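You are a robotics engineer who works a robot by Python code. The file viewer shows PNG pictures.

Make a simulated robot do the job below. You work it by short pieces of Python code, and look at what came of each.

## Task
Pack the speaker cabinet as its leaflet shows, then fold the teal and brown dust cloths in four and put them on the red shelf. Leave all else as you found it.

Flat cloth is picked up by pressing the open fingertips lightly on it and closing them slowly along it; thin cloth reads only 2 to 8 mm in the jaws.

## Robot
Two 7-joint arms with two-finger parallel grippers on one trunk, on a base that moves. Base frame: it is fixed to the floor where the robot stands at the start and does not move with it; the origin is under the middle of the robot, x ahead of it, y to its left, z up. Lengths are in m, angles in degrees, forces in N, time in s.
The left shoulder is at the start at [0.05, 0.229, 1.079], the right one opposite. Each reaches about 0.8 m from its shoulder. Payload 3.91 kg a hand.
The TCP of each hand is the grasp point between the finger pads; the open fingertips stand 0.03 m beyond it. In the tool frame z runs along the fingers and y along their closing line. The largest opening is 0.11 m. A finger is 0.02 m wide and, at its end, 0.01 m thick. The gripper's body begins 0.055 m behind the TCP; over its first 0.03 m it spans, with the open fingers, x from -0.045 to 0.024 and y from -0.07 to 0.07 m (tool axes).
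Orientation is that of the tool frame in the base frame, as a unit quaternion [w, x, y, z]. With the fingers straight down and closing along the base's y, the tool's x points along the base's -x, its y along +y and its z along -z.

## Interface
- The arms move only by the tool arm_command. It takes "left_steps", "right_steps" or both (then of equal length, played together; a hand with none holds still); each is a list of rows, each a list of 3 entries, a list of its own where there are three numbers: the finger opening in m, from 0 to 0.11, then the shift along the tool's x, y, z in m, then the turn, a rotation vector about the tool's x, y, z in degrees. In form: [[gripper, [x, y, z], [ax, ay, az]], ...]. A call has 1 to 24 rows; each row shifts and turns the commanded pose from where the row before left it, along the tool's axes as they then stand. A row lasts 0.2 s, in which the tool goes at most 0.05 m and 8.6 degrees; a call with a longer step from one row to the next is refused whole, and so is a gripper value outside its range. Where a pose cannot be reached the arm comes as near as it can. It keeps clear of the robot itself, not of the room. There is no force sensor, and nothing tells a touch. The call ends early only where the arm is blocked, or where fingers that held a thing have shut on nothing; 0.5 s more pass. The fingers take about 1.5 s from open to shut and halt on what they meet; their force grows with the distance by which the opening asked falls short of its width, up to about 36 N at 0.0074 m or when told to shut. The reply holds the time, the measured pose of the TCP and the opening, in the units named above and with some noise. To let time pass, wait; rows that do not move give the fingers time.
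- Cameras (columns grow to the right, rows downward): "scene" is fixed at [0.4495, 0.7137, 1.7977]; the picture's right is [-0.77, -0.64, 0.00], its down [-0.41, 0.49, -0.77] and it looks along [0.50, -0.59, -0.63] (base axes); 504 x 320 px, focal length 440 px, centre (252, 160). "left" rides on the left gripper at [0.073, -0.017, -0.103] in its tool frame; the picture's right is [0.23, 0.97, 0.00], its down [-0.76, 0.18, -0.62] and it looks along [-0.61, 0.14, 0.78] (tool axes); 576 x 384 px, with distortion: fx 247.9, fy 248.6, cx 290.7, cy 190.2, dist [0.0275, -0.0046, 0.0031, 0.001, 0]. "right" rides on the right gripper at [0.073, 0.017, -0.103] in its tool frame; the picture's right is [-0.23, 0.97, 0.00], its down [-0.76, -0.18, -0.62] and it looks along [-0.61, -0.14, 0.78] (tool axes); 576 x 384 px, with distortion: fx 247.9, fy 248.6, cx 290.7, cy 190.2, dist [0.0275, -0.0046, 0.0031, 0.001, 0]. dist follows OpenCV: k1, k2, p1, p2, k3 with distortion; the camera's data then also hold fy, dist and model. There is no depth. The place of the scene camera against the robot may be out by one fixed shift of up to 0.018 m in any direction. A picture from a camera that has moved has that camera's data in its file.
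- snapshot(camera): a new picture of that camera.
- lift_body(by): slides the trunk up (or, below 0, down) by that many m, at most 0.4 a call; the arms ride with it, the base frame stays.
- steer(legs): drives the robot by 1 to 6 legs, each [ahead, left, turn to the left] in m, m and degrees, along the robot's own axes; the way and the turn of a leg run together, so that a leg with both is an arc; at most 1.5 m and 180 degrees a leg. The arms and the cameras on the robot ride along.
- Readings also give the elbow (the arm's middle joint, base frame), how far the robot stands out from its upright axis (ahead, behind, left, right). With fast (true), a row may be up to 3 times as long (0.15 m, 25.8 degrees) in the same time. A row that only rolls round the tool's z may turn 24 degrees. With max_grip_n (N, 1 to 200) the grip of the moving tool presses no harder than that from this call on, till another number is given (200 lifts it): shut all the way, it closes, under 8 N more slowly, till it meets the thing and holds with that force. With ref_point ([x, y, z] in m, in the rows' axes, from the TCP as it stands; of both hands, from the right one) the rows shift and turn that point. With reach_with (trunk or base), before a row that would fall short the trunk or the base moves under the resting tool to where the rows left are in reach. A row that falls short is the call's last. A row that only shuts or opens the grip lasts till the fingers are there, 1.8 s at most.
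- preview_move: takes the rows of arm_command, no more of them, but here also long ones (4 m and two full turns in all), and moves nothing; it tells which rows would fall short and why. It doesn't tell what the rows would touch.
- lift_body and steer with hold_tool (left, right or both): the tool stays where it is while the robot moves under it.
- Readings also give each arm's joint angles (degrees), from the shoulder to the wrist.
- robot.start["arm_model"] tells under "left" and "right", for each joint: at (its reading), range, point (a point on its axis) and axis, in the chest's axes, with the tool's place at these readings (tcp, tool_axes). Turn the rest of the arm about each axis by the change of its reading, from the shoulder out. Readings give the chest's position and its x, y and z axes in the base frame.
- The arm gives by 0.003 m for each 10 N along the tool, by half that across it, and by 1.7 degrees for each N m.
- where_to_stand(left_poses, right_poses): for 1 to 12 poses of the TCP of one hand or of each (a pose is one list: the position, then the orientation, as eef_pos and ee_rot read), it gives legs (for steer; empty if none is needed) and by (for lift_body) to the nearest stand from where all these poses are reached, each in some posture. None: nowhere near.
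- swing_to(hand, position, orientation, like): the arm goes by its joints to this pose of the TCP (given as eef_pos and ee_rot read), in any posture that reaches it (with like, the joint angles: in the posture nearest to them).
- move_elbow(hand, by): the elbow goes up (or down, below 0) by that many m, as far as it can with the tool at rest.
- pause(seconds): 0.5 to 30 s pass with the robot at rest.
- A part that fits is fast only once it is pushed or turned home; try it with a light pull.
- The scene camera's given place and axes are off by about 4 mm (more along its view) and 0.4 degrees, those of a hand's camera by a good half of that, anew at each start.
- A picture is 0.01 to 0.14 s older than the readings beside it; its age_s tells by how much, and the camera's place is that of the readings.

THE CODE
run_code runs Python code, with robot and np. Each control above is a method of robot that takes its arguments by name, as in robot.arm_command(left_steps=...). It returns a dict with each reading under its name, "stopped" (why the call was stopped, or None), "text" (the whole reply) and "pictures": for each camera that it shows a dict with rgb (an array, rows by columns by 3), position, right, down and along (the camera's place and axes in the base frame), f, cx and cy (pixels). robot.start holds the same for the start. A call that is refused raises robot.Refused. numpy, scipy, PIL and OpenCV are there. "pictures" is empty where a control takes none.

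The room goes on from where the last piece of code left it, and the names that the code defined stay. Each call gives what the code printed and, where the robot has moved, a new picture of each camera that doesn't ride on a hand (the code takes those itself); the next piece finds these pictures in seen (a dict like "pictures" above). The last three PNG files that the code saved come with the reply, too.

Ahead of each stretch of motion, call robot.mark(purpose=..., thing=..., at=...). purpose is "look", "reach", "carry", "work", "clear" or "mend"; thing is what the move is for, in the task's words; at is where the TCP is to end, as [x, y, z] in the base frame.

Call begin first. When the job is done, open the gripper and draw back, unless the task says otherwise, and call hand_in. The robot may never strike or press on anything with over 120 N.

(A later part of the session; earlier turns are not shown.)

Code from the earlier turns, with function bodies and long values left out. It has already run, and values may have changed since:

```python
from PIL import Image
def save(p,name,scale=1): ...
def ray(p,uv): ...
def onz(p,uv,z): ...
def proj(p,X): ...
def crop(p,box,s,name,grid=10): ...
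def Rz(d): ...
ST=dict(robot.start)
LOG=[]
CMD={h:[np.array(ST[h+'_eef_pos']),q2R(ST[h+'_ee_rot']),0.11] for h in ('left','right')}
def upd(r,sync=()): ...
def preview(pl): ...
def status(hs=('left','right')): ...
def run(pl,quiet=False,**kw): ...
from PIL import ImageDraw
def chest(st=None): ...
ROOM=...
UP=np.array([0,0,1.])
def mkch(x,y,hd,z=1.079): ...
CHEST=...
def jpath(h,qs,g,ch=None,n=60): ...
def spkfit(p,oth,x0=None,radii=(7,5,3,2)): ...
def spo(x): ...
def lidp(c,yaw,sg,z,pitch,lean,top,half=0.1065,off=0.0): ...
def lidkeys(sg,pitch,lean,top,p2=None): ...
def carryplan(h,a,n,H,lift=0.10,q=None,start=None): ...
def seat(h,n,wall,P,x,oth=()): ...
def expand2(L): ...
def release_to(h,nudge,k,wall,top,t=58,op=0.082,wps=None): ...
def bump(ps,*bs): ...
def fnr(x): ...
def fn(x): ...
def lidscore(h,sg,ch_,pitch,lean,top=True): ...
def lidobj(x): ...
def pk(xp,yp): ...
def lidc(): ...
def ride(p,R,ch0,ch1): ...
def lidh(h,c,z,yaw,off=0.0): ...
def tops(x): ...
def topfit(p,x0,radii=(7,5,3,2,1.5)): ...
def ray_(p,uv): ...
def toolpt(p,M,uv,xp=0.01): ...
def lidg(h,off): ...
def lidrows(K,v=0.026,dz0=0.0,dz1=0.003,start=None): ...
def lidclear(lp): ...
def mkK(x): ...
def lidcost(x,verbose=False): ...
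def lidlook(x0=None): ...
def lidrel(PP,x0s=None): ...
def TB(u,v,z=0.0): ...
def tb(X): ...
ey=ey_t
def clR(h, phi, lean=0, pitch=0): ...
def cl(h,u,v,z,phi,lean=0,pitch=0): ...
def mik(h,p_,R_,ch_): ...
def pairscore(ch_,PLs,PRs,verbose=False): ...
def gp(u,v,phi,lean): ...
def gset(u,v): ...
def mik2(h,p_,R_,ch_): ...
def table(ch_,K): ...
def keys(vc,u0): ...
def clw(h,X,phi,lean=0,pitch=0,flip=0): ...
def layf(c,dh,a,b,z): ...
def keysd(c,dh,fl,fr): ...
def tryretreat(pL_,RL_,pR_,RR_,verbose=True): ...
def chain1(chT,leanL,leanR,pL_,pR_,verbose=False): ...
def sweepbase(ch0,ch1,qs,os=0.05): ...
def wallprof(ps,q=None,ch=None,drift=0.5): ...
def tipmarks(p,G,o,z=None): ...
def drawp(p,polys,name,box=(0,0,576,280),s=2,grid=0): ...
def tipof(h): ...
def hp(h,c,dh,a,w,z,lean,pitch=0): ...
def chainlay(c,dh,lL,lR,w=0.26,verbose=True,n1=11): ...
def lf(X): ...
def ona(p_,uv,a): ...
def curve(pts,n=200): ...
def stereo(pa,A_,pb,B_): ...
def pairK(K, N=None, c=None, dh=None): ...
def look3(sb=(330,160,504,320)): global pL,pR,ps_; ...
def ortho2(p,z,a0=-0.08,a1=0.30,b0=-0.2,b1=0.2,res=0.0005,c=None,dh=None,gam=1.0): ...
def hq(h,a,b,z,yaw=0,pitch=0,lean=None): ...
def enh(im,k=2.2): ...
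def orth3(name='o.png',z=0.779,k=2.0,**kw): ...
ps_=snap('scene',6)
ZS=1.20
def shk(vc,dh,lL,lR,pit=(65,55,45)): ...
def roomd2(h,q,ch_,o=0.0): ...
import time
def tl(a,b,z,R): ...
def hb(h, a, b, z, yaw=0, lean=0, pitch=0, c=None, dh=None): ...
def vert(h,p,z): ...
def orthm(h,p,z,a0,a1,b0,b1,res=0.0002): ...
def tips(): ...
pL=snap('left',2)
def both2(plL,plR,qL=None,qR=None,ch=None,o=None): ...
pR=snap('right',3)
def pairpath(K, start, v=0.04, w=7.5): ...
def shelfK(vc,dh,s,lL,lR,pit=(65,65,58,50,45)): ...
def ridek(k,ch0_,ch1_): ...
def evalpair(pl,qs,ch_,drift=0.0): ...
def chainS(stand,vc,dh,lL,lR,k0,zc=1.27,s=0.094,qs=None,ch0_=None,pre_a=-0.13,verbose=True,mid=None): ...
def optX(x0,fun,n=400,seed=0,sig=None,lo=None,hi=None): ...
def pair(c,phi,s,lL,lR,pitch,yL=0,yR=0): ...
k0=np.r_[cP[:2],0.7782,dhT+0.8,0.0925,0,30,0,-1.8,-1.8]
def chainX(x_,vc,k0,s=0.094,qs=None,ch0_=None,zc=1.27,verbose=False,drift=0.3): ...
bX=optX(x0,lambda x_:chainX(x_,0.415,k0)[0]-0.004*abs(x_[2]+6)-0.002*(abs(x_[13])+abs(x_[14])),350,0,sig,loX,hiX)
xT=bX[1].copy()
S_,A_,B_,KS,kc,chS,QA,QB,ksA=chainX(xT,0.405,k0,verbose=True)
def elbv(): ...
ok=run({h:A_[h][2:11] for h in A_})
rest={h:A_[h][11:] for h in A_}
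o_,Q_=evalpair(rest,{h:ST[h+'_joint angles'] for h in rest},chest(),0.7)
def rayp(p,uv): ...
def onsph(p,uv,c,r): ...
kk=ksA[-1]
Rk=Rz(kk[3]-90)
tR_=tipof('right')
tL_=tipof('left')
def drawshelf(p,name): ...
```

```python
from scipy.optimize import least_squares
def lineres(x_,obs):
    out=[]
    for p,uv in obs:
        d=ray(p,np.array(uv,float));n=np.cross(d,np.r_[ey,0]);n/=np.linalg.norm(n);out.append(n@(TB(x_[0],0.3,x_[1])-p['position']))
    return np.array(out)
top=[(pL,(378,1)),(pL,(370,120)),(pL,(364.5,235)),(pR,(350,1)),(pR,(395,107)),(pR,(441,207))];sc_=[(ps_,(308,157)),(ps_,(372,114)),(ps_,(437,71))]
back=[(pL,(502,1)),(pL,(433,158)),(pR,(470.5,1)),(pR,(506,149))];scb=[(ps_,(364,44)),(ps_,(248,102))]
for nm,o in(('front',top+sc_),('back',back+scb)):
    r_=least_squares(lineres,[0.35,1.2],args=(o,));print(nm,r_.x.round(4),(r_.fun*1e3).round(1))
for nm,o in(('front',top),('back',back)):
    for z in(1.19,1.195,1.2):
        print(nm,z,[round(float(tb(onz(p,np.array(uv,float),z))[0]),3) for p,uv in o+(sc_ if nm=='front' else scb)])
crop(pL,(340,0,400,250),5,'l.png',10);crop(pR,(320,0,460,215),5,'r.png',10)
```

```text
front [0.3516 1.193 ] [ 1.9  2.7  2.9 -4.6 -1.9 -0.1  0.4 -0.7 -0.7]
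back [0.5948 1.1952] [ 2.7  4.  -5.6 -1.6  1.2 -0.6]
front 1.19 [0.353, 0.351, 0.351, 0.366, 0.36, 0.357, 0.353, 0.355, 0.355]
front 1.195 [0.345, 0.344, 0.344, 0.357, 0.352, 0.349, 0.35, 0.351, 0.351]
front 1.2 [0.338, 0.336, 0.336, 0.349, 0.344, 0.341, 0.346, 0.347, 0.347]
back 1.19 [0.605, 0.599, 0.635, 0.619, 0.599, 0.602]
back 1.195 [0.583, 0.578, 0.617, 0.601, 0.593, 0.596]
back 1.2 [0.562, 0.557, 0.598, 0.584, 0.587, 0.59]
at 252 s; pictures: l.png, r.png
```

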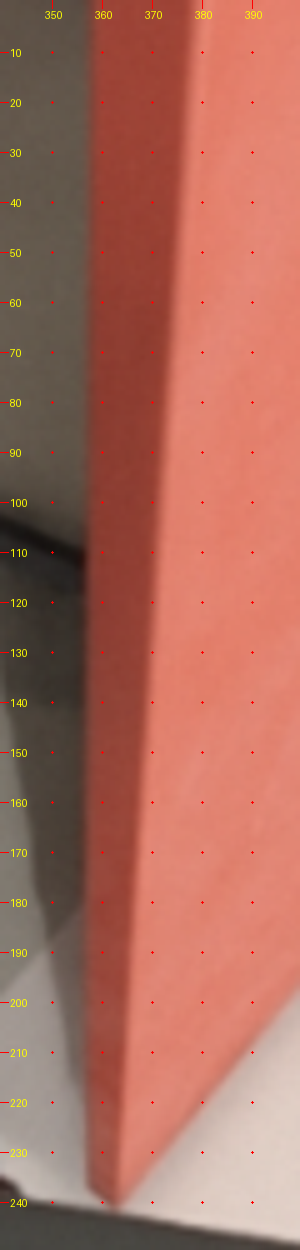

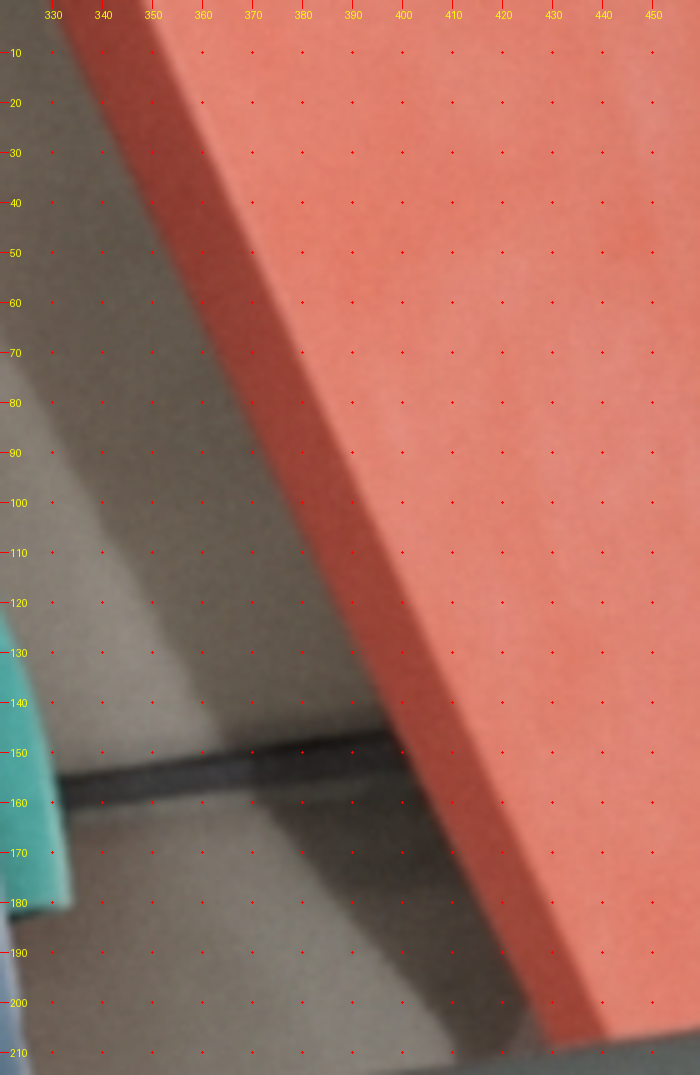

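```python
ZS=1.194
qs={h:ST[h+'_joint angles'] for h in('left','right')}
c0=chest();c1=(c0[0]+UP*0.16,c0[1]);sweepbase(c1,chS,qs,0.01)
print('elbow at stand',tb(ride(np.array(ST['right_elbow']),np.eye(3),c0,chS)[0])[1]+0.013, 'tips',tb(ride(tipof('left'),np.eye(3),c0,chS)[0]),tb(ride(tipof('right'),np.eye(3),c0,chS)[0]))
robot.mark(purpose='carry',thing='teal dust cloth',at=(CMD['left'][0]+UP*0.16).tolist())
r=robot.lift_body(by=0.16);print(r['stopped'],r['text'][:200]);upd(r,('left','right'));status()
```

```text
{'chest': 0.129}
elbow at stand 0.13274373744703646 tips [0.34158253 0.50778008 1.35737717] [0.32771565 0.41477668 1.36584894]
the arm was blocked (the scanner: something stands in the trunk's way); the commanded pose is now the measured one time: 254.9
left_eef_pos: [0.694, -0.06, 1.3154]
left_ee_rot: [0.332, 0.844, 0.379, 0.185]
left_opening: 0.0038
left_joint angles: [136.7, 41.4, -99.5, 107.8, -93.2, 87.2, 157.6]
left_elbow: [0.6829, 
  left p [ 0.694  -0.06    1.3154] err mm [0. 0. 0.] deg [0. 0. 0.] open 0.0038 q [136.7, 41.4, -99.5, 107.8, -93.2, 87.2, 157.6] elb [0.6829, 0.297, 1.385]
  right p [ 0.6359 -0.1496  1.3208] err mm [0. 0. 0.] deg [0. 0. 0.] open 0.0035 q [123.0, 19.2, -89.5, 89.7, -85.0, 55.6, -29.5] elb [0.221, -0.2759, 1.3711]
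  t 254.9 base [0.231, 0.1593, -45.2] chest [0.2302, 0.1579, 1.2084] out [0.53, 0.3, 0.48, 0.37]
at 255 s; pictures: scene
```

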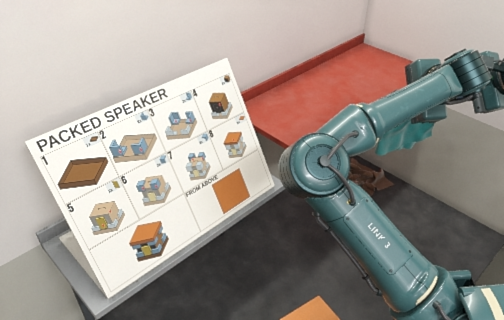

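```python
for h in CMD: CMD[h][2]=0.0
print(r['text']);print(robot.start['text'][:1500]);print(robot.start.keys());print(CHEST)
look3((300,60,504,320));save(pR,'r.png',2);save(pL,'l.png',2);save(ps_,'s.png',2)
```

```text
time: 254.9
left_eef_pos: [0.694, -0.06, 1.3154]
left_ee_rot: [0.332, 0.844, 0.379, 0.185]
left_opening: 0.0038
left_joint angles: [136.7, 41.4, -99.5, 107.8, -93.2, 87.2, 157.6]
left_elbow: [0.6829, 0.297, 1.385]
right_eef_pos: [0.6359, -0.1496, 1.3208]
right_ee_rot: [0.228, 0.763, 0.476, 0.372]
right_opening: 0.0035
right_joint angles: [123.0, 19.2, -89.5, 89.7, -85.0, 55.6, -29.5]
right_elbow: [0.221, -0.2759, 1.3711]
trunk travel left (down, up): [-0.428, 0.075]
robot x, y, heading: [0.231, 0.1593, -45.2]
stands out: [0.53, 0.3, 0.48, 0.37]
chest position: [0.2302, 0.1579, 1.2084]
chest axes: [[0.7055, -0.7087, -0.0001], [0.7087, 0.7055, 0.0], [0.0001, -0.0001, 1.0]]
stopped: the arm was blocked (the scanner: something stands in the trunk's way); the commanded pose is now the measured one
time: 0.0
left_eef_pos: [0.4014, 0.1134, 1.0814]
left_ee_rot: [-0.003, -0.001, 1.0, 0.0]
left_opening: 0.1099
left_joint angles: [133.6, 31.4, -109.0, 101.2, -53.0, 89.4, -116.7]
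left_elbow: [0.253, 0.3739, 1.263]
right_eef_pos: [0.3918, -0.2742, 1.0094]
right_ee_rot: [-0.001, -0.004, 1.0, -0.003]
right_opening: 0.1099
right_joint angles: [-18.6, 143.5, 18.8, 114.1, -44.7, 65.3, -148.6]
right_elbow: [0.149, -0.408, 1.313]
trunk travel left (down, up): [-0.299, 0.204]
robot x, y, heading: [0.0013, 0.0021, 0.1]
stands out: [0.45, 0.3, 0.44, 0.48]
chest position: [0.0, -0.0001, 1.0788]
chest axes: [[1.0, 0.0, 0.0], [0.0, 1.0, 0.0], [0.0, 0.0, 1.0]]
dict_keys(['stopped', 'text', 'time', 'left_eef_pos', 'left_ee_rot', 'left_opening', 'left_joint angles', 'left_elbow', 'right_eef_pos', 'right_ee_rot', 'right_opening', 'right_joint angles', 'right_elbow', 'trunk travel left (down, up)', 'robot x, y, heading', 'stands out', 'chest position', 'chest axes', 'pictures', 'arm_model'])
(array([0., 0., 0.]), array([[1., 0., 0.],
       [0., 1., 0.],
       [0., 0., 1.]]), ([(array([-0.13, -0.15, -0.22]), array([0.13, 0.15, 0.1 ])), (array([-0.1 , -0.09, -0.5 ]), array([0.11, 0.09, 0.4 ]))], None))
at 255 s; pictures: r.png, l.png, s.png
```

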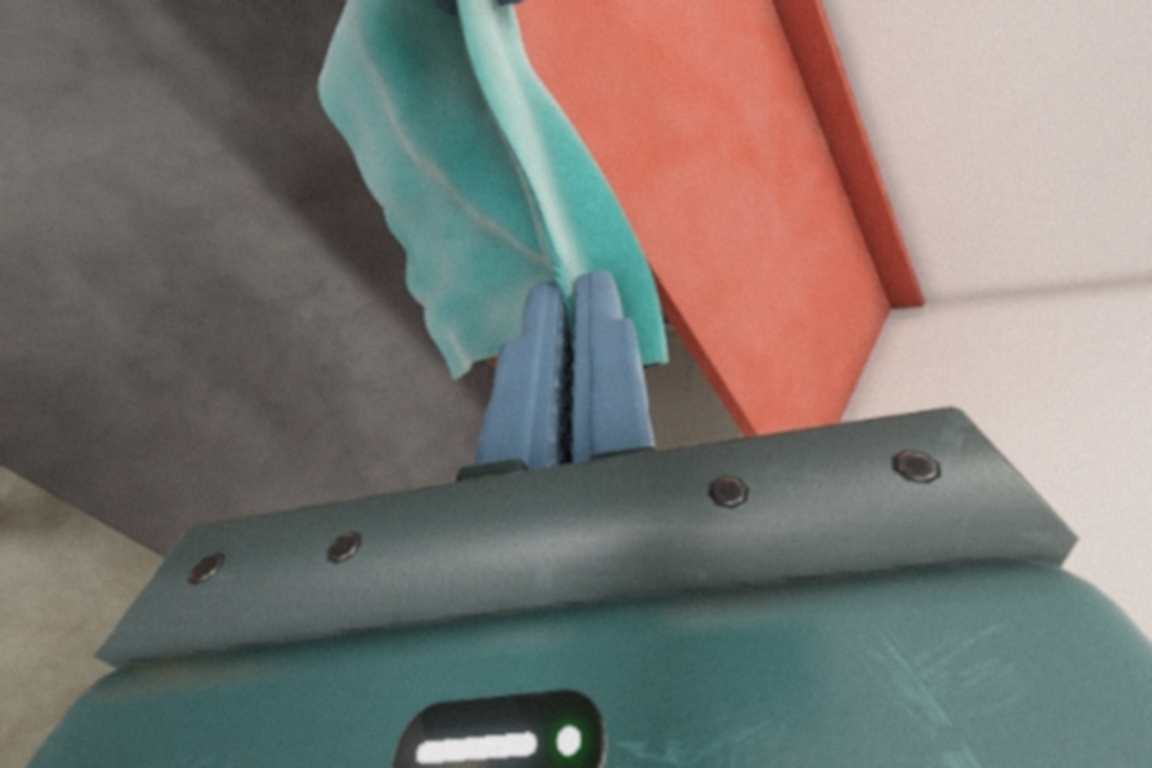

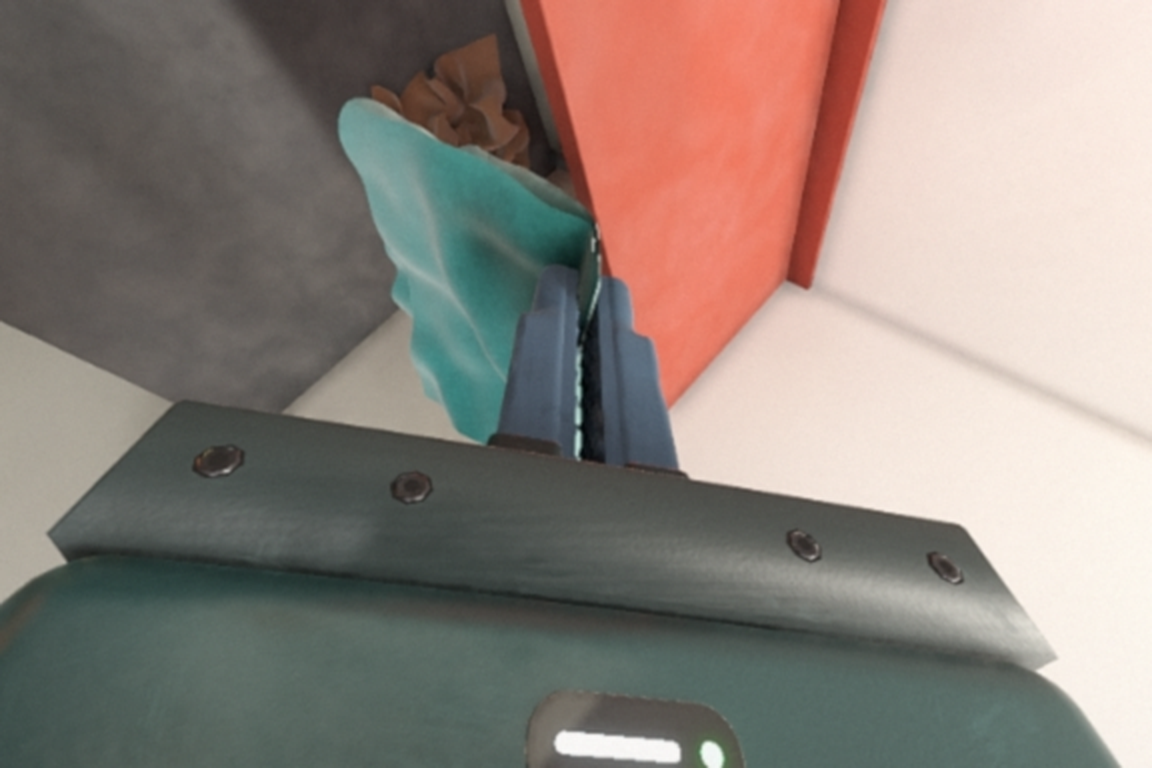

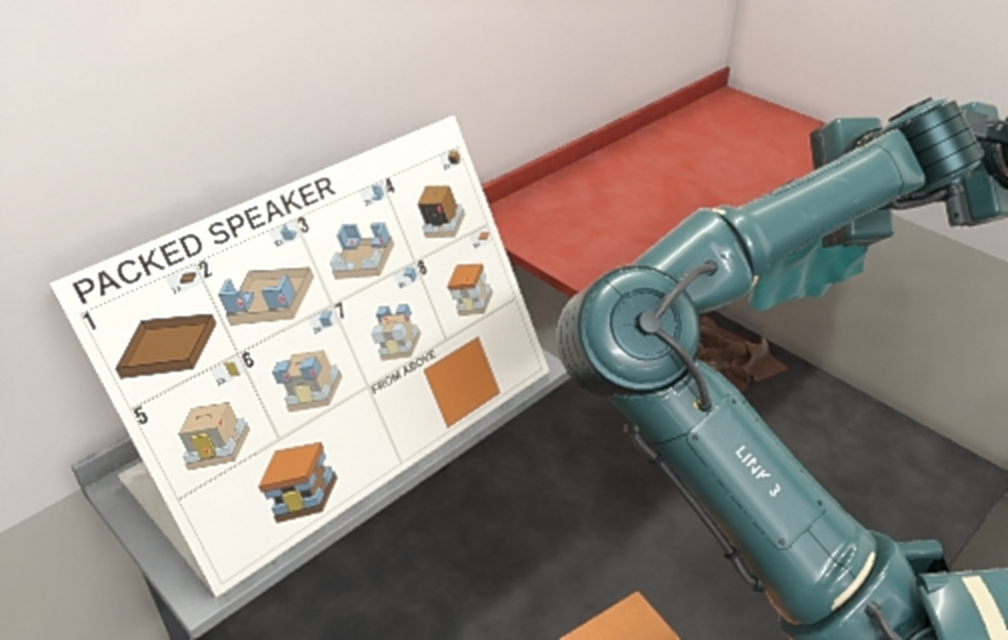

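```python
last=None
for q0,ps,st in LOG:
    k=(np.round(st['robot x, y, heading'],2).tolist(),round(st['chest position'][2],2))
    if k!=last: print(st['time'],k,tb(st['chest position'])[:2].round(2),'elbs',st['left_elbow'],st['right_elbow'],st['stands out'])
    last=k
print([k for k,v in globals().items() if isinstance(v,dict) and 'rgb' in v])
```

```text
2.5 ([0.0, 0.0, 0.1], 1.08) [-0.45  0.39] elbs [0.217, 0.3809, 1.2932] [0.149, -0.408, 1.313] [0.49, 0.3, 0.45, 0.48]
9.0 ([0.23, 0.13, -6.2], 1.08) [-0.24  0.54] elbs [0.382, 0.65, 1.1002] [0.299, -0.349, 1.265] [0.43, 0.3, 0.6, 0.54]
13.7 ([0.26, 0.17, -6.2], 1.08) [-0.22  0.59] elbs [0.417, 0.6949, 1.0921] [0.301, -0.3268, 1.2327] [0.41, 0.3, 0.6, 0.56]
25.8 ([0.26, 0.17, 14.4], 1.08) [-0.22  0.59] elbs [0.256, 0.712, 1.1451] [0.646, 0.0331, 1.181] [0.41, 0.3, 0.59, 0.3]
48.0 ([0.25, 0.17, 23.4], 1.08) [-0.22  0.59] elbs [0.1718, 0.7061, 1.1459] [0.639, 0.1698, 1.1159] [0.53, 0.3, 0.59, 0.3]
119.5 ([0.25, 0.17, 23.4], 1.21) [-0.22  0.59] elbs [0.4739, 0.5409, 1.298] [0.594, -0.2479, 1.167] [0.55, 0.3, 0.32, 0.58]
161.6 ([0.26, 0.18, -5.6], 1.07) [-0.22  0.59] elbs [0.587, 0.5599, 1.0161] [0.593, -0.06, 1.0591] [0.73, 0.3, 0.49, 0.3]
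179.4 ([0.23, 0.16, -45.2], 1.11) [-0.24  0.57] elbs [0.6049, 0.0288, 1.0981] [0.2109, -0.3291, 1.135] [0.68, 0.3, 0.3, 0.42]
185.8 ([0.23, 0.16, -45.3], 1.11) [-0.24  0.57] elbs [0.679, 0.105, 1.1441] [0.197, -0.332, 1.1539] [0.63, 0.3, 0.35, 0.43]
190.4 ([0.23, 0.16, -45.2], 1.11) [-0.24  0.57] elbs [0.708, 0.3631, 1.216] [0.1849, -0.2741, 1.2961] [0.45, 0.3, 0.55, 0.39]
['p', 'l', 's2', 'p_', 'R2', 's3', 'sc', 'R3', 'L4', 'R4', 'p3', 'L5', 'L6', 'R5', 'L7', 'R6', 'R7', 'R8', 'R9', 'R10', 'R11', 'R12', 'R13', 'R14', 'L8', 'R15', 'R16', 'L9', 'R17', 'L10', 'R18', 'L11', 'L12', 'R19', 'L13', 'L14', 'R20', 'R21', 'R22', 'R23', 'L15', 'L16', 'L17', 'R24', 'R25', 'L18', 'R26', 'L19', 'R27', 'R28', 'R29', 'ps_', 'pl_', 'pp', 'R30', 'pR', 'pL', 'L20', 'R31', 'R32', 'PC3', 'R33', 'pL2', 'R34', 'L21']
at 255 s; pictures: none, as the robot has not moved
```

```python
ROOM['red']=(ROOM['red'][0],ROOM['red'][1],([(np.array([0.35,0,1.177]),np.array([0.61,0.565,1.194]))],None))
kN=ksA[-1].copy();kN[:3]+=(tipof('left')+tipof('right'))/2-(A_['left'][-1][0]+0.03*A_['left'][-1][1][:,2]+A_['right'][-1][0]+0.03*A_['right'][-1][1][:,2])/2
def chainB(x_,vc,kN,s=0.094,qs=None,ch0_=None,zc=1.208,verbose=False,drift=0.3,su=-0.192,ah=0.082):
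    sv,hd,dh,lL,lR,p1,p2,yL,yR=x_
    ch0_=ch0_ or chest();st_=TB(su,sv)[:2];chS=mkch(st_[0],st_[1],hd,zc);c=TB(0.47,vc)[:2]
    f=lambda a,z,pt,b=0:np.r_[layf(c,dh,a,b,z),dh+90,s,lL,lR,pt,yL,yR]
    ks=ridek(kN,ch0_,chS);qs=qs or {h:ST[h+'_joint angles'] for h in('left','right')}
    K=dict(over=f(ah-0.025,ZS+0.150,p1),hang=f(ah,ZS+0.122,p1),m1=f(ah-0.05,ZS+0.100,p1*0.7+p2*0.3),m2=f(-0.032,ZS+0.048,p1*0.2+p2*0.8),end=f(-0.072,ZS+0.014,p2))
    k1=ks+(K['over']-ks)*0.12;k1[2]=max(ZS+0.148,ks[2])
    B_,ksB=pairpath([k1]+[K[n] for n in('over','hang','m1','m2','end')],ks);oB,QB=evalpair(B_,qs,chS,drift)
    sc=[]
    for h in('left','right'): sc+=[oB[h]['m']/13,oB[h]['room']/0.04,oB[h]['self']/0.04,2-oB[h]['e']*300]
    sc.append(oB['apart']/0.033);u0=tb(ks[:3])[0]
    if ks[2]<ZS+0.135: sc.append(1+(0.33-u0)*50)
    sc=np.array(sc);S_=-np.log(np.exp(-6*sc).sum())/6
    if verbose:
        print(np.round(x_,3).tolist(),'stand',st_.round(3),'start uv',tb(ks[:3]).round(3),len(ksB),'score',round(S_,2));print('  B',oB);print('   ',[QB[h][-1].round().astype(int).tolist() for h in QB])
    return S_,B_,K,ks,chS,QB,ksB
x0=np.array([0.516,-26.3,-13,-4.8,30,60,42,-11.7,-6.7]);chainB(x0,0.405,kN,verbose=True)
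sig=np.array([0.03,4,2,4,3,4,3,3,4]);loX=np.array([0.3,-40,-13,-10,15,45,40,-14,-14]);hiX=np.array([0.585,5,-4,25,36,72,60,8,14])
t_=time.time();bX=optX(x0,lambda x_:chainB(x_,0.405,kN)[0]-0.004*abs(x_[2]+6)-0.002*(abs(x_[7])+abs(x_[8]))-0.006*(x_[5]-50),500,0,sig,loX,hiX);chainB(bX[1],0.405,kN,verbose=True);print(time.time()-t_)
```

```text
[0.516, -26.3, -13.0, -4.8, 30.0, 60.0, 42.0, -11.7, -6.7] stand [0.273 0.097] start uv [0.335 0.463 1.297] 12 score 0.18
  B {'left': {'e': np.float64(0.0), 'm': 12, 'j': 7, 'at': 11, 'room': 0.042, 'rat': 6, 'self': 0.134}, 'right': {'e': np.float64(0.006), 'm': 10, 'j': 2, 'at': 6, 'room': 0.038, 'rat': 11, 'self': 0.071}, 'apart': 0.037, 'aat': 11}
    [[124, 34, -104, 99, -103, 78, 159], [109, 20, -91, 82, -88, 50, -41]]
[0.585, -27.417, -13.0, -5.569, 27.837, 67.053, 40.0, -13.57, -3.287] stand [0.28  0.165] start uv [0.334 0.522 1.297] 12 score 0.72
  B {'left': {'e': np.float64(0.0), 'm': 14, 'j': 7, 'at': 11, 'room': 0.043, 'rat': 6, 'self': 0.119}, 'right': {'e': np.float64(0.0), 'm': 16, 'j': 4, 'at': 6, 'room': 0.055, 'rat': 10, 'self': 0.086}, 'apart': 0.038, 'aat': 11}
    [[120, 23, -102, 88, -101, 80, 158], [106, 24, -86, 75, -81, 56, -58]]
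42.70609760284424
at 255 s; pictures: none, as the robot has not moved
```

```python
cands=[]
for k,v in list(globals().items()):
    if isinstance(v,dict) and 'rgb' in v and v['rgb'].shape[1]==576:
        X=np.array([0.25,0.17,0.6]);d=X-v['position'];cs=d@v['along']/np.linalg.norm(d);uv=proj(v,X)
        cands.append((round(float(cs),2),k,uv.round().tolist()))
cands.sort(reverse=True);print(cands[:14])
ims=[globals()[k]['rgb'] for _,k,_ in cands[:6]]
Image.fromarray(np.vstack([np.hstack(ims[:2]),np.hstack(ims[2:4]),np.hstack(ims[4:6])])).save('a.png')
for k,p_ in robot.start['pictures'].items(): print(k)
```

```text
[(0.89, 'L9', [420.0, 197.0]), (0.89, 'L8', [420.0, 197.0]), (0.89, 'L15', [420.0, 197.0]), (0.89, 'L14', [420.0, 197.0]), (0.89, 'L13', [420.0, 197.0]), (0.89, 'L12', [420.0, 197.0]), (0.89, 'L11', [420.0, 197.0]), (0.89, 'L10', [420.0, 197.0]), (0.87, 'pL2', [367.0, 310.0]), (0.87, 'R27', [431.0, 199.0]), (0.87, 'L21', [367.0, 310.0]), (0.86, 'R34', [352.0, 324.0]), (0.86, 'R28', [440.0, 210.0]), (0.86, 'R24', [413.0, 101.0])]
scene
right
left
at 255 s; pictures: a.png
```

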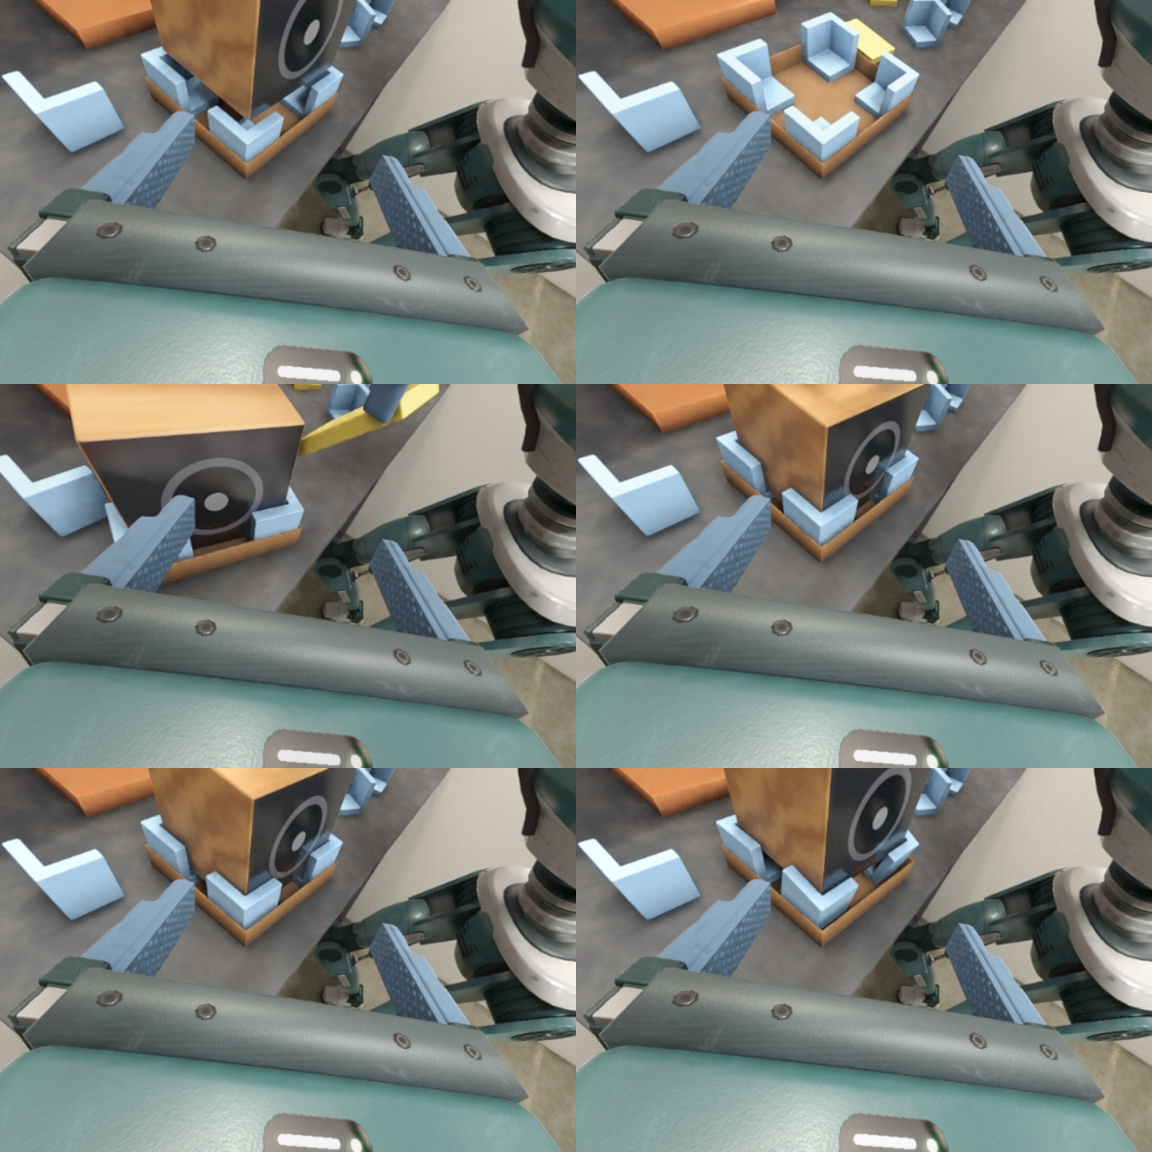

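```python
kw=dict(su=-0.206,ah=0.072)
t_=time.time();bX2=optX(bX[1],lambda x_:chainB(x_,0.405,kN,**kw)[0]-0.004*abs(x_[2]+6)-0.002*(abs(x_[7])+abs(x_[8]))-0.006*(x_[5]-50),300,1,sig*0.6,loX,hiX);S_,B_,KS,ks,chS,QB,ksB=chainB(bX2[1],0.405,kN,verbose=True,**kw);print(time.time()-t_)
sweepbase(chest(),chS,{h:ST[h+'_joint angles'] for h in('left','right')},0.01)
print(np.c_[[tb(k[:3]) for k in ksB],ksB[:,3:]].round(3));print(QB['right'].round());print(QB['left'].round())
```

```text
[0.565, -18.825, -12.892, -3.951, 28.879, 56.956, 40.0, -9.384, -2.648] stand [0.264 0.147] start uv [0.323 0.581 1.297] 13 score 1.02
  B {'left': {'e': np.float64(0.0), 'm': 18, 'j': 7, 'at': 12, 'room': 0.056, 'rat': 12, 'self': 0.075}, 'right': {'e': np.float64(0.0), 'm': 22, 'j': 4, 'at': 7, 'room': 0.054, 'rat': 12, 'self': 0.101}, 'apart': 0.038, 'aat': 0}
    [[119, 14, -102, 78, -99, 76, 154], [107, 34, -88, 82, -83, 56, -53]]
28.544496536254883
{'chest': 0.065}
[[  0.337   0.569   1.331  83.99    0.094  -4.752  29.796  45.291 -11.573
   -6.428]
 [  0.361   0.544   1.343  82.972   0.094  -4.633  29.661  47.017 -11.249
   -5.868]
 [  0.387   0.514   1.343  81.716   0.094  -4.487  29.493  49.146 -10.85
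   -5.179]
 [  0.413   0.485   1.343  80.451   0.094  -4.34   29.324  51.29  -10.447
   -4.484]
 [  0.439   0.456   1.344  79.232   0.094  -4.198  29.162  53.356 -10.059
   -3.814]
 [  0.467   0.429   1.344  78.123   0.094  -4.069  29.014  55.236  -9.707
   -3.205]
 [  0.499   0.406   1.344  77.276   0.094  -3.971  28.901  56.672  -9.437
   -2.74 ]
 [  0.532   0.397   1.333  77.108   0.094  -3.951  28.879  56.956  -9.384
   -2.648]
 [  0.525   0.398   1.306  77.108   0.094  -3.951  28.879  55.416  -9.384
   -2.648]
 [  0.488   0.403   1.291  77.108   0.094  -3.951  28.879  51.328  -9.384
   -2.648]
 [  0.458   0.406   1.263  77.108   0.094  -3.951  28.879  46.308  -9.384
   -2.648]
 [  0.429   0.41    1.234  77.108   0.094  -3.951  28.879  42.436  -9.384
   -2.648]
 [  0.398   0.414   1.208  77.108   0.094  -3.951  28.879  40.     -9.384
   -2.648]]
[[124.  18. -87.  83. -81.  59. -36.]
 [123.  19. -87.  78. -81.  59. -42.]
 [121.  20. -87.  74. -82.  57. -47.]
 [119.  21. -86.  70. -82.  56. -53.]
 [117.  21. -86.  65. -82.  55. -60.]
 [115.  19. -85.  57. -81.  54. -67.]
 [113.  15. -82.  45. -79.  54. -77.]
 [111.   5. -79.  24. -75.  55. -91.]
 [108.  11. -81.  36. -77.  53. -84.]
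 [109.  19. -84.  53. -80.  54. -72.]
 [109.  24. -85.  63. -80.  56. -65.]
 [108.  29. -87.  72. -81.  56. -59.]
 [107.  34. -88.  82. -83.  56. -53.]]
[[ 138.   37.  -98.  100.  -92.   88.  153.]
 [ 136.   33.  -98.   93.  -94.   85.  151.]
 [ 133.   28.  -99.   86.  -97.   82.  150.]
 [ 131.   22. -100.   79.  -99.   78.  148.]
 [ 128.   17. -100.   71. -101.   74.  146.]
 [ 125.   11. -100.   61. -102.   70.  142.]
 [ 122.    4. -100.   47. -102.   66.  136.]
 [ 117.   -4.  -99.   29. -101.   62.  127.]
 [ 117.    0. -100.   39. -102.   62.  133.]
 [ 119.    5. -101.   52. -102.   68.  139.]
 [ 119.    8. -101.   61. -100.   72.  143.]
 [ 119.   11. -101.   69.  -99.   74.  148.]
 [ 119.   14. -102.   78.  -99.   76.  154.]]
at 255 s; pictures: none, as the robot has not moved
```

```python
xB=bX2[1].copy();xB[1]=-22;xB[5]=59
S_,B_,KS,ks,chS,QB,ksB=chainB(xB,0.405,kN,verbose=True,**kw)
def legto(x_,y_,hd):
    bx,by,bh=ST['robot x, y, heading'];d=Rz(-bh)@[x_-bx,y_-by,0];th_=np.radians(hd-bh)
    if abs(th_)>1e-3:
        Mx=np.array([[np.sin(th_),-(1-np.cos(th_))],[1-np.cos(th_),np.sin(th_)]])/th_;d=np.linalg.solve(Mx,d[:2])
    return [float(d[0]),float(d[1]),float(hd-bh)]
leg=legto(chS[0][0],chS[0][1],xB[1]);print(leg)
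if S_>0.7:
    robot.mark(purpose='carry',thing='teal dust cloth',at=ride(CMD['left'][0],np.eye(3),chest(),chS)[0].tolist())
    r=robot.steer(legs=[leg]);print(r['stopped']);upd(r,('left','right'));status();print(elbv(),tb(ST['chest position']))
    look3((300,60,504,320));save(pR,'r.png',2);save(pL,'l.png',2);save(ps_,'s.png',2)
```

```text
[0.565, -22.0, -12.892, -3.951, 28.879, 59.0, 40.0, -9.384, -2.648] stand [0.264 0.147] start uv [0.323 0.551 1.297] 13 score 0.38
  B {'left': {'e': np.float64(0.0), 'm': 16, 'j': 7, 'at': 12, 'room': 0.055, 'rat': 7, 'self': 0.093}, 'right': {'e': np.float64(0.002), 'm': 5, 'j': 4, 'at': 7, 'room': 0.054, 'rat': 12, 'self': 0.08}, 'apart': 0.038, 'aat': 0}
    [[120, 18, -102, 82, -99, 77, 156], [106, 29, -87, 78, -82, 56, -55]]
[0.03476879399536525, 0.007843118056889038, 23.200000000000003]
at 255 s; pictures: none, as the robot has not moved
```

```python
def chainB(x_,vc,kN,s=0.094,qs=None,ch0_=None,zc=1.208,verbose=False,drift=0.3,su=-0.206,ah=0.072,chS=None):
    sv,hd,dh,lL,lR,p1,p2,yL,yR=x_
    ch0_=ch0_ or chest();st_=TB(su,sv)[:2];chS=chS or mkch(st_[0],st_[1],hd,zc);c=TB(0.47,vc)[:2]
    f=lambda a,z,pt,b=0:np.r_[layf(c,dh,a,b,z),dh+90,s,lL,lR,pt,yL,yR]
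    ks=ridek(kN,ch0_,chS);qs=qs or {h:ST[h+'_joint angles'] for h in('left','right')}
    K=dict(over=f(ah-0.035,ZS+0.146,p1),hang=f(ah,ZS+0.130,p1),m0=f(ah-0.012,ZS+0.112,p1),m1=f(ah-0.05,ZS+0.094,p1*0.7+p2*0.3),m2=f(-0.035,ZS+0.046,p1*0.2+p2*0.8),end=f(-0.072,ZS+0.014,p2))
    k1=ks+(K['over']-ks)*0.12;k1[2]=max(ZS+0.146,ks[2])
    B1,k1s=pairpath([k1,K['over'],K['hang']],ks);B2,k2s=pairpath([K[n] for n in('m0','m1','m2','end')],K['hang'],v=0.022)
    B_={h:B1[h]+B2[h] for h in B1};ksB=np.vstack([k1s,k2s]);oB,QB=evalpair(B_,qs,chS,drift)
    sc=[]
    for h in('left','right'): sc+=[oB[h]['m']/14,oB[h]['room']/0.04,oB[h]['self']/0.04,2-oB[h]['e']*300]
    sc.append(oB['apart']/0.033);u0=tb(ks[:3])[0]
    if ks[2]<ZS+0.135: sc.append(1+(0.33-u0)*50)
    sc=np.array(sc);S_=-np.log(np.exp(-6*sc).sum())/6
    if verbose:
        print(np.round(x_,3).tolist(),'stand',st_.round(3),'start uv',tb(ks[:3]).round(3),len(k1s),len(k2s),'score',round(S_,2));print('  B',oB);print('   ',[QB[h][len(k1s)-1].round().astype(int).tolist() for h in QB],[QB[h][-1].round().astype(int).tolist() for h in QB])
    return S_,B1,B2,K,ks,chS,QB,ksB
def costB(x_):
    o=chainB(x_,0.405,kN);return o[0]-0.004*abs(x_[2]+6)-0.002*(abs(x_[7])+abs(x_[8]))-0.006*(x_[5]-50)-0.8*abs(tb(o[4][:3])[1]-0.405)
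bX3=optX(bX2[1]+np.array([-0.02,0,0,0,0,5,0,0,0]),costB,400,1,sig*0.7,loX,hiX);xB=bX3[1];S_,B1,B2,KS,ks,chS,QB,ksB=chainB(xB,0.405,kN,verbose=True)
sweepbase(chest(),chS,{h:ST[h+'_joint angles'] for h in('left','right')},0.01)
```

```text
[0.562, -17.973, -12.128, -4.809, 27.073, 59.637, 40.0, -11.118, 0.0] stand [0.264 0.144] start uv [0.323 0.586 1.297] 9 9 score 0.98
  B {'left': {'e': np.float64(0.0), 'm': 18, 'j': 7, 'at': 0, 'room': 0.051, 'rat': 8, 'self': 0.079}, 'right': {'e': np.float64(0.0), 'm': 23, 'j': 4, 'at': 8, 'room': 0.052, 'rat': 16, 'self': 0.106}, 'apart': 0.038, 'aat': 0}
    [[116, -3, -100, 32, -104, 58, 129], [109, 7, -78, 25, -75, 52, -95]] [[119, 13, -101, 77, -99, 75, 153], [107, 34, -87, 82, -82, 57, -56]]
{'chest': 0.066}
at 255 s; pictures: none, as the robot has not moved
```

```python
leg=legto(chS[0][0],chS[0][1],xB[1]);print(leg);cB=chest()
robot.mark(purpose='carry',thing='teal dust cloth',at=ride(CMD['left'][0],np.eye(3),chest(),chS)[0].tolist())
r=robot.steer(legs=[leg]);print(r['stopped']);upd(r,('left','right'));status();print(elbv(),tb(ST['chest position']))
look3((300,60,504,320));save(pR,'r.png',2);save(pL,'l.png',2);save(ps_,'s.png',2)
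```

```text
[0.036237414990657815, 0.004286820021802958, 27.226640583714577]
None
  left p [0.775  0.163  1.3161] err mm [0. 0. 0.] deg [0. 0. 0.] open 0.0038 q [136.7, 41.5, -99.5, 107.8, -93.2, 87.2, 157.5] elb [0.6009, 0.4752, 1.385]
  right p [0.7651 0.0564 1.3215] err mm [0. 0. 0.] deg [0. 0. 0.] open 0.0035 q [123.0, 19.2, -89.5, 89.5, -85.0, 55.6, -29.6] elb [0.454, -0.2462, 1.3712]
  t 257.5 base [0.2596, 0.1455, -17.4] chest [0.2629, 0.1432, 1.2083] out [0.53, 0.3, 0.48, 0.36]
0.207 [-0.20686707  0.5613785   1.2083    ]
at 259 s; pictures: scene, r.png, l.png, s.png
```

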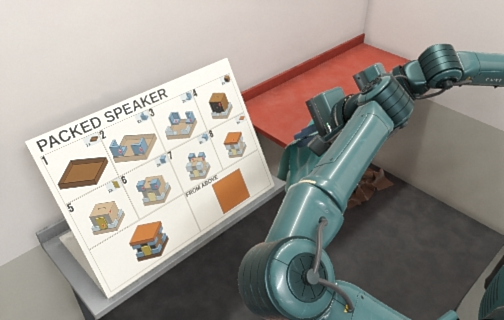

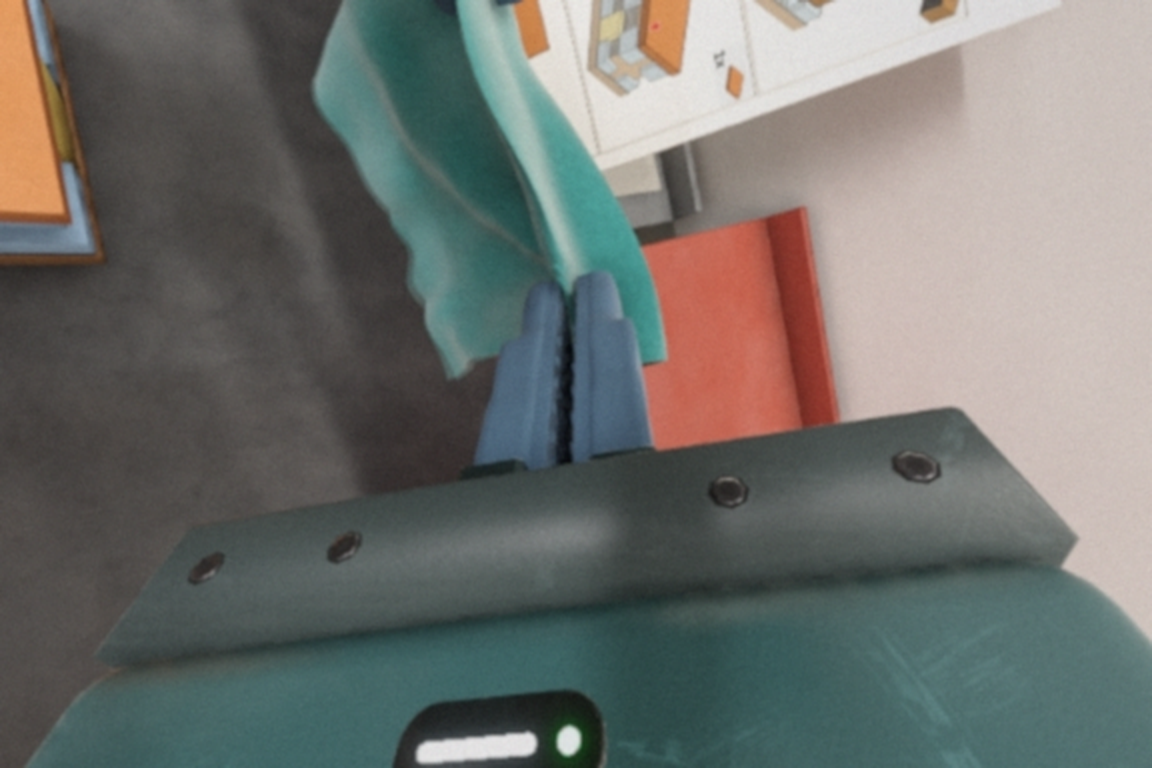

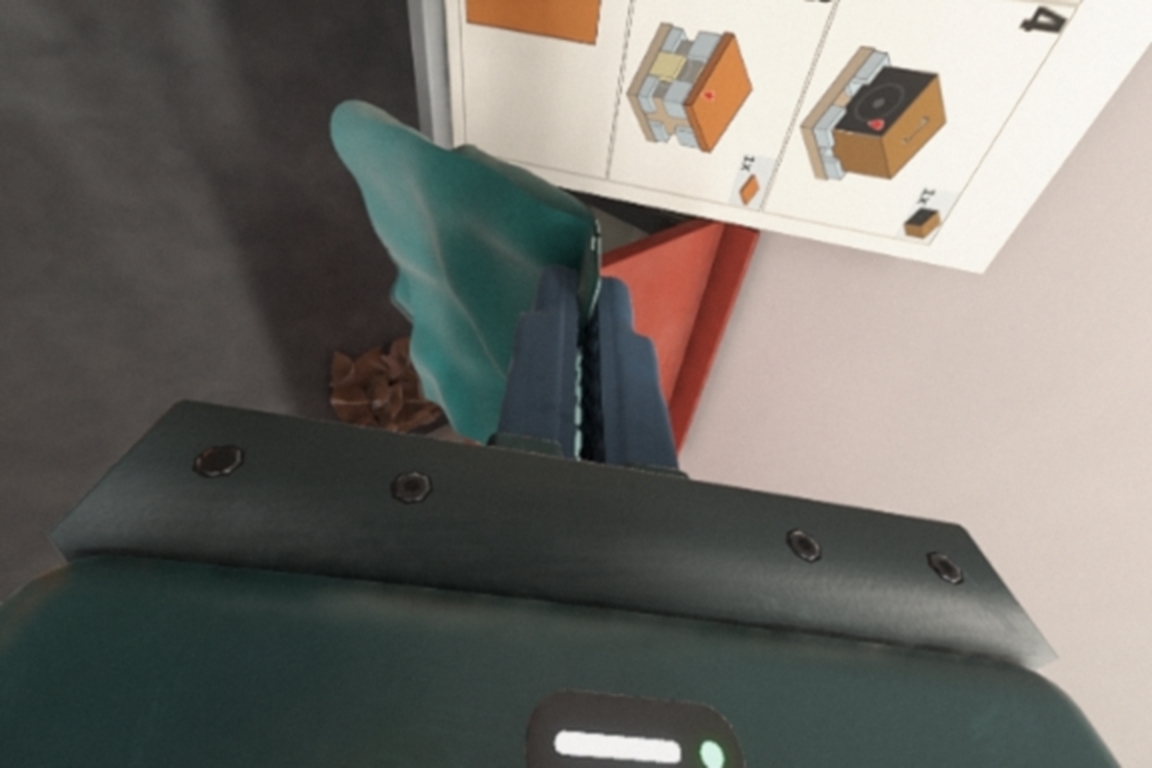

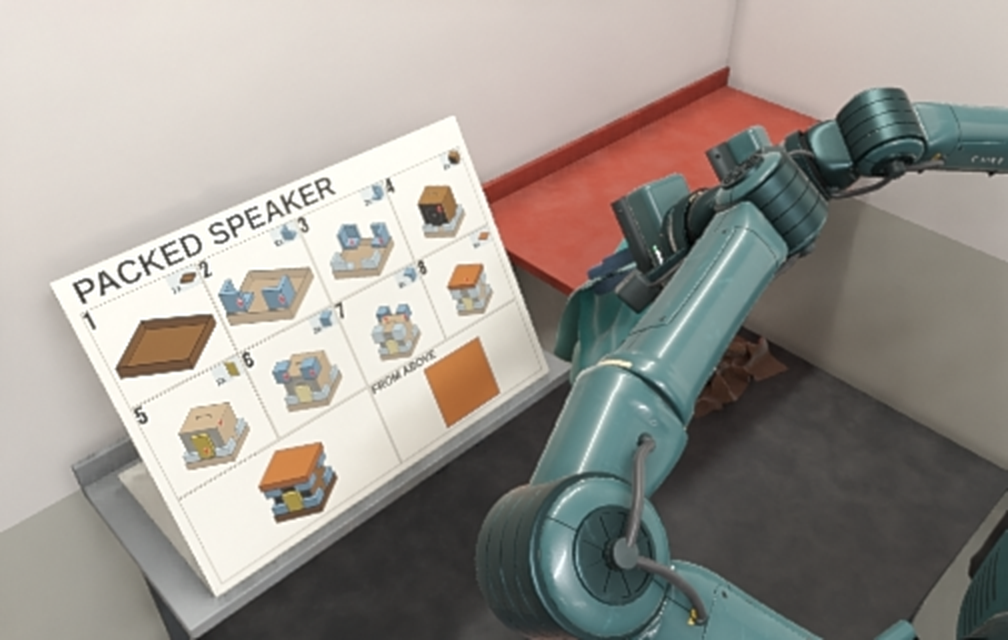

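```python
for h in CMD: CMD[h][2]=0.0
S_,B1,B2,KS,ks,chS,QB,ksB=chainB(xB,0.405,kN,verbose=True,ch0_=cB,chS=chest())
P=pair(ks[:3],*ks[3:]);print([(P[h][0]-CMD[h][0]).round(4) for h in P])
drawshelf(pR,'r.png')
full={h:B1[h]+B2[h] for h in B1};t=preview(full);print(t[:400])
if t.startswith('every row'):
    robot.mark(purpose='carry',thing='teal dust cloth',at=B2['left'][-1][0].tolist())
    run(B1);print(elbv())
    look3((230,20,450,180));drawshelf(pR,'r.png');drawshelf(pL,'l.png');crop(ps_,(230,20,450,180),5,'a.png',10)
```

```text
[0.562, -17.973, -12.128, -4.809, 27.073, 59.637, 40.0, -11.118, 0.0] stand [0.264 0.144] start uv [0.322 0.587 1.297] 9 9 score 0.99
  B {'left': {'e': np.float64(0.0), 'm': 18, 'j': 7, 'at': 0, 'room': 0.051, 'rat': 8, 'self': 0.079}, 'right': {'e': np.float64(0.0), 'm': 23, 'j': 4, 'at': 8, 'room': 0.052, 'rat': 16, 'self': 0.107}, 'apart': 0.038, 'aat': 0}
    [[116, -3, -100, 31, -104, 58, 129], [109, 7, -78, 25, -75, 52, -95]] [[119, 12, -101, 77, -99, 75, 153], [107, 34, -87, 82, -82, 57, -56]]
[array([-0.0003,  0.0004, -0.001 ]), array([-0.0002, -0.0011, -0.0007])]
every row is in reach
  left p [ 0.9758 -0.0446  1.3355] err mm [ 0.6 -0.2 -0.6] deg [-0.1  0.1  0.1] open 0.0038 q [115.4, -3.5, -98.6, 31.0, -104.7, 58.2, 128.8] elb [0.6351, 0.224, 1.339]
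  right p [ 0.9517 -0.1513  1.3425] err mm [-0.4  0.8  0.4] deg [-0.1  0.2 -0.3] open 0.0035 q [108.9, 6.9, -78.4, 26.0, -76.0, 52.1, -93.7] elb [0.513, -0.196, 1.3129]
  t 261.6 base [0.2597, 0.1455, -17.4] chest [0.2629, 0.143, 1.2092] out [0.78, 0.3, 0.3, 0.31]
0.263
at 262 s; pictures: scene, r.png, l.png, a.png
```

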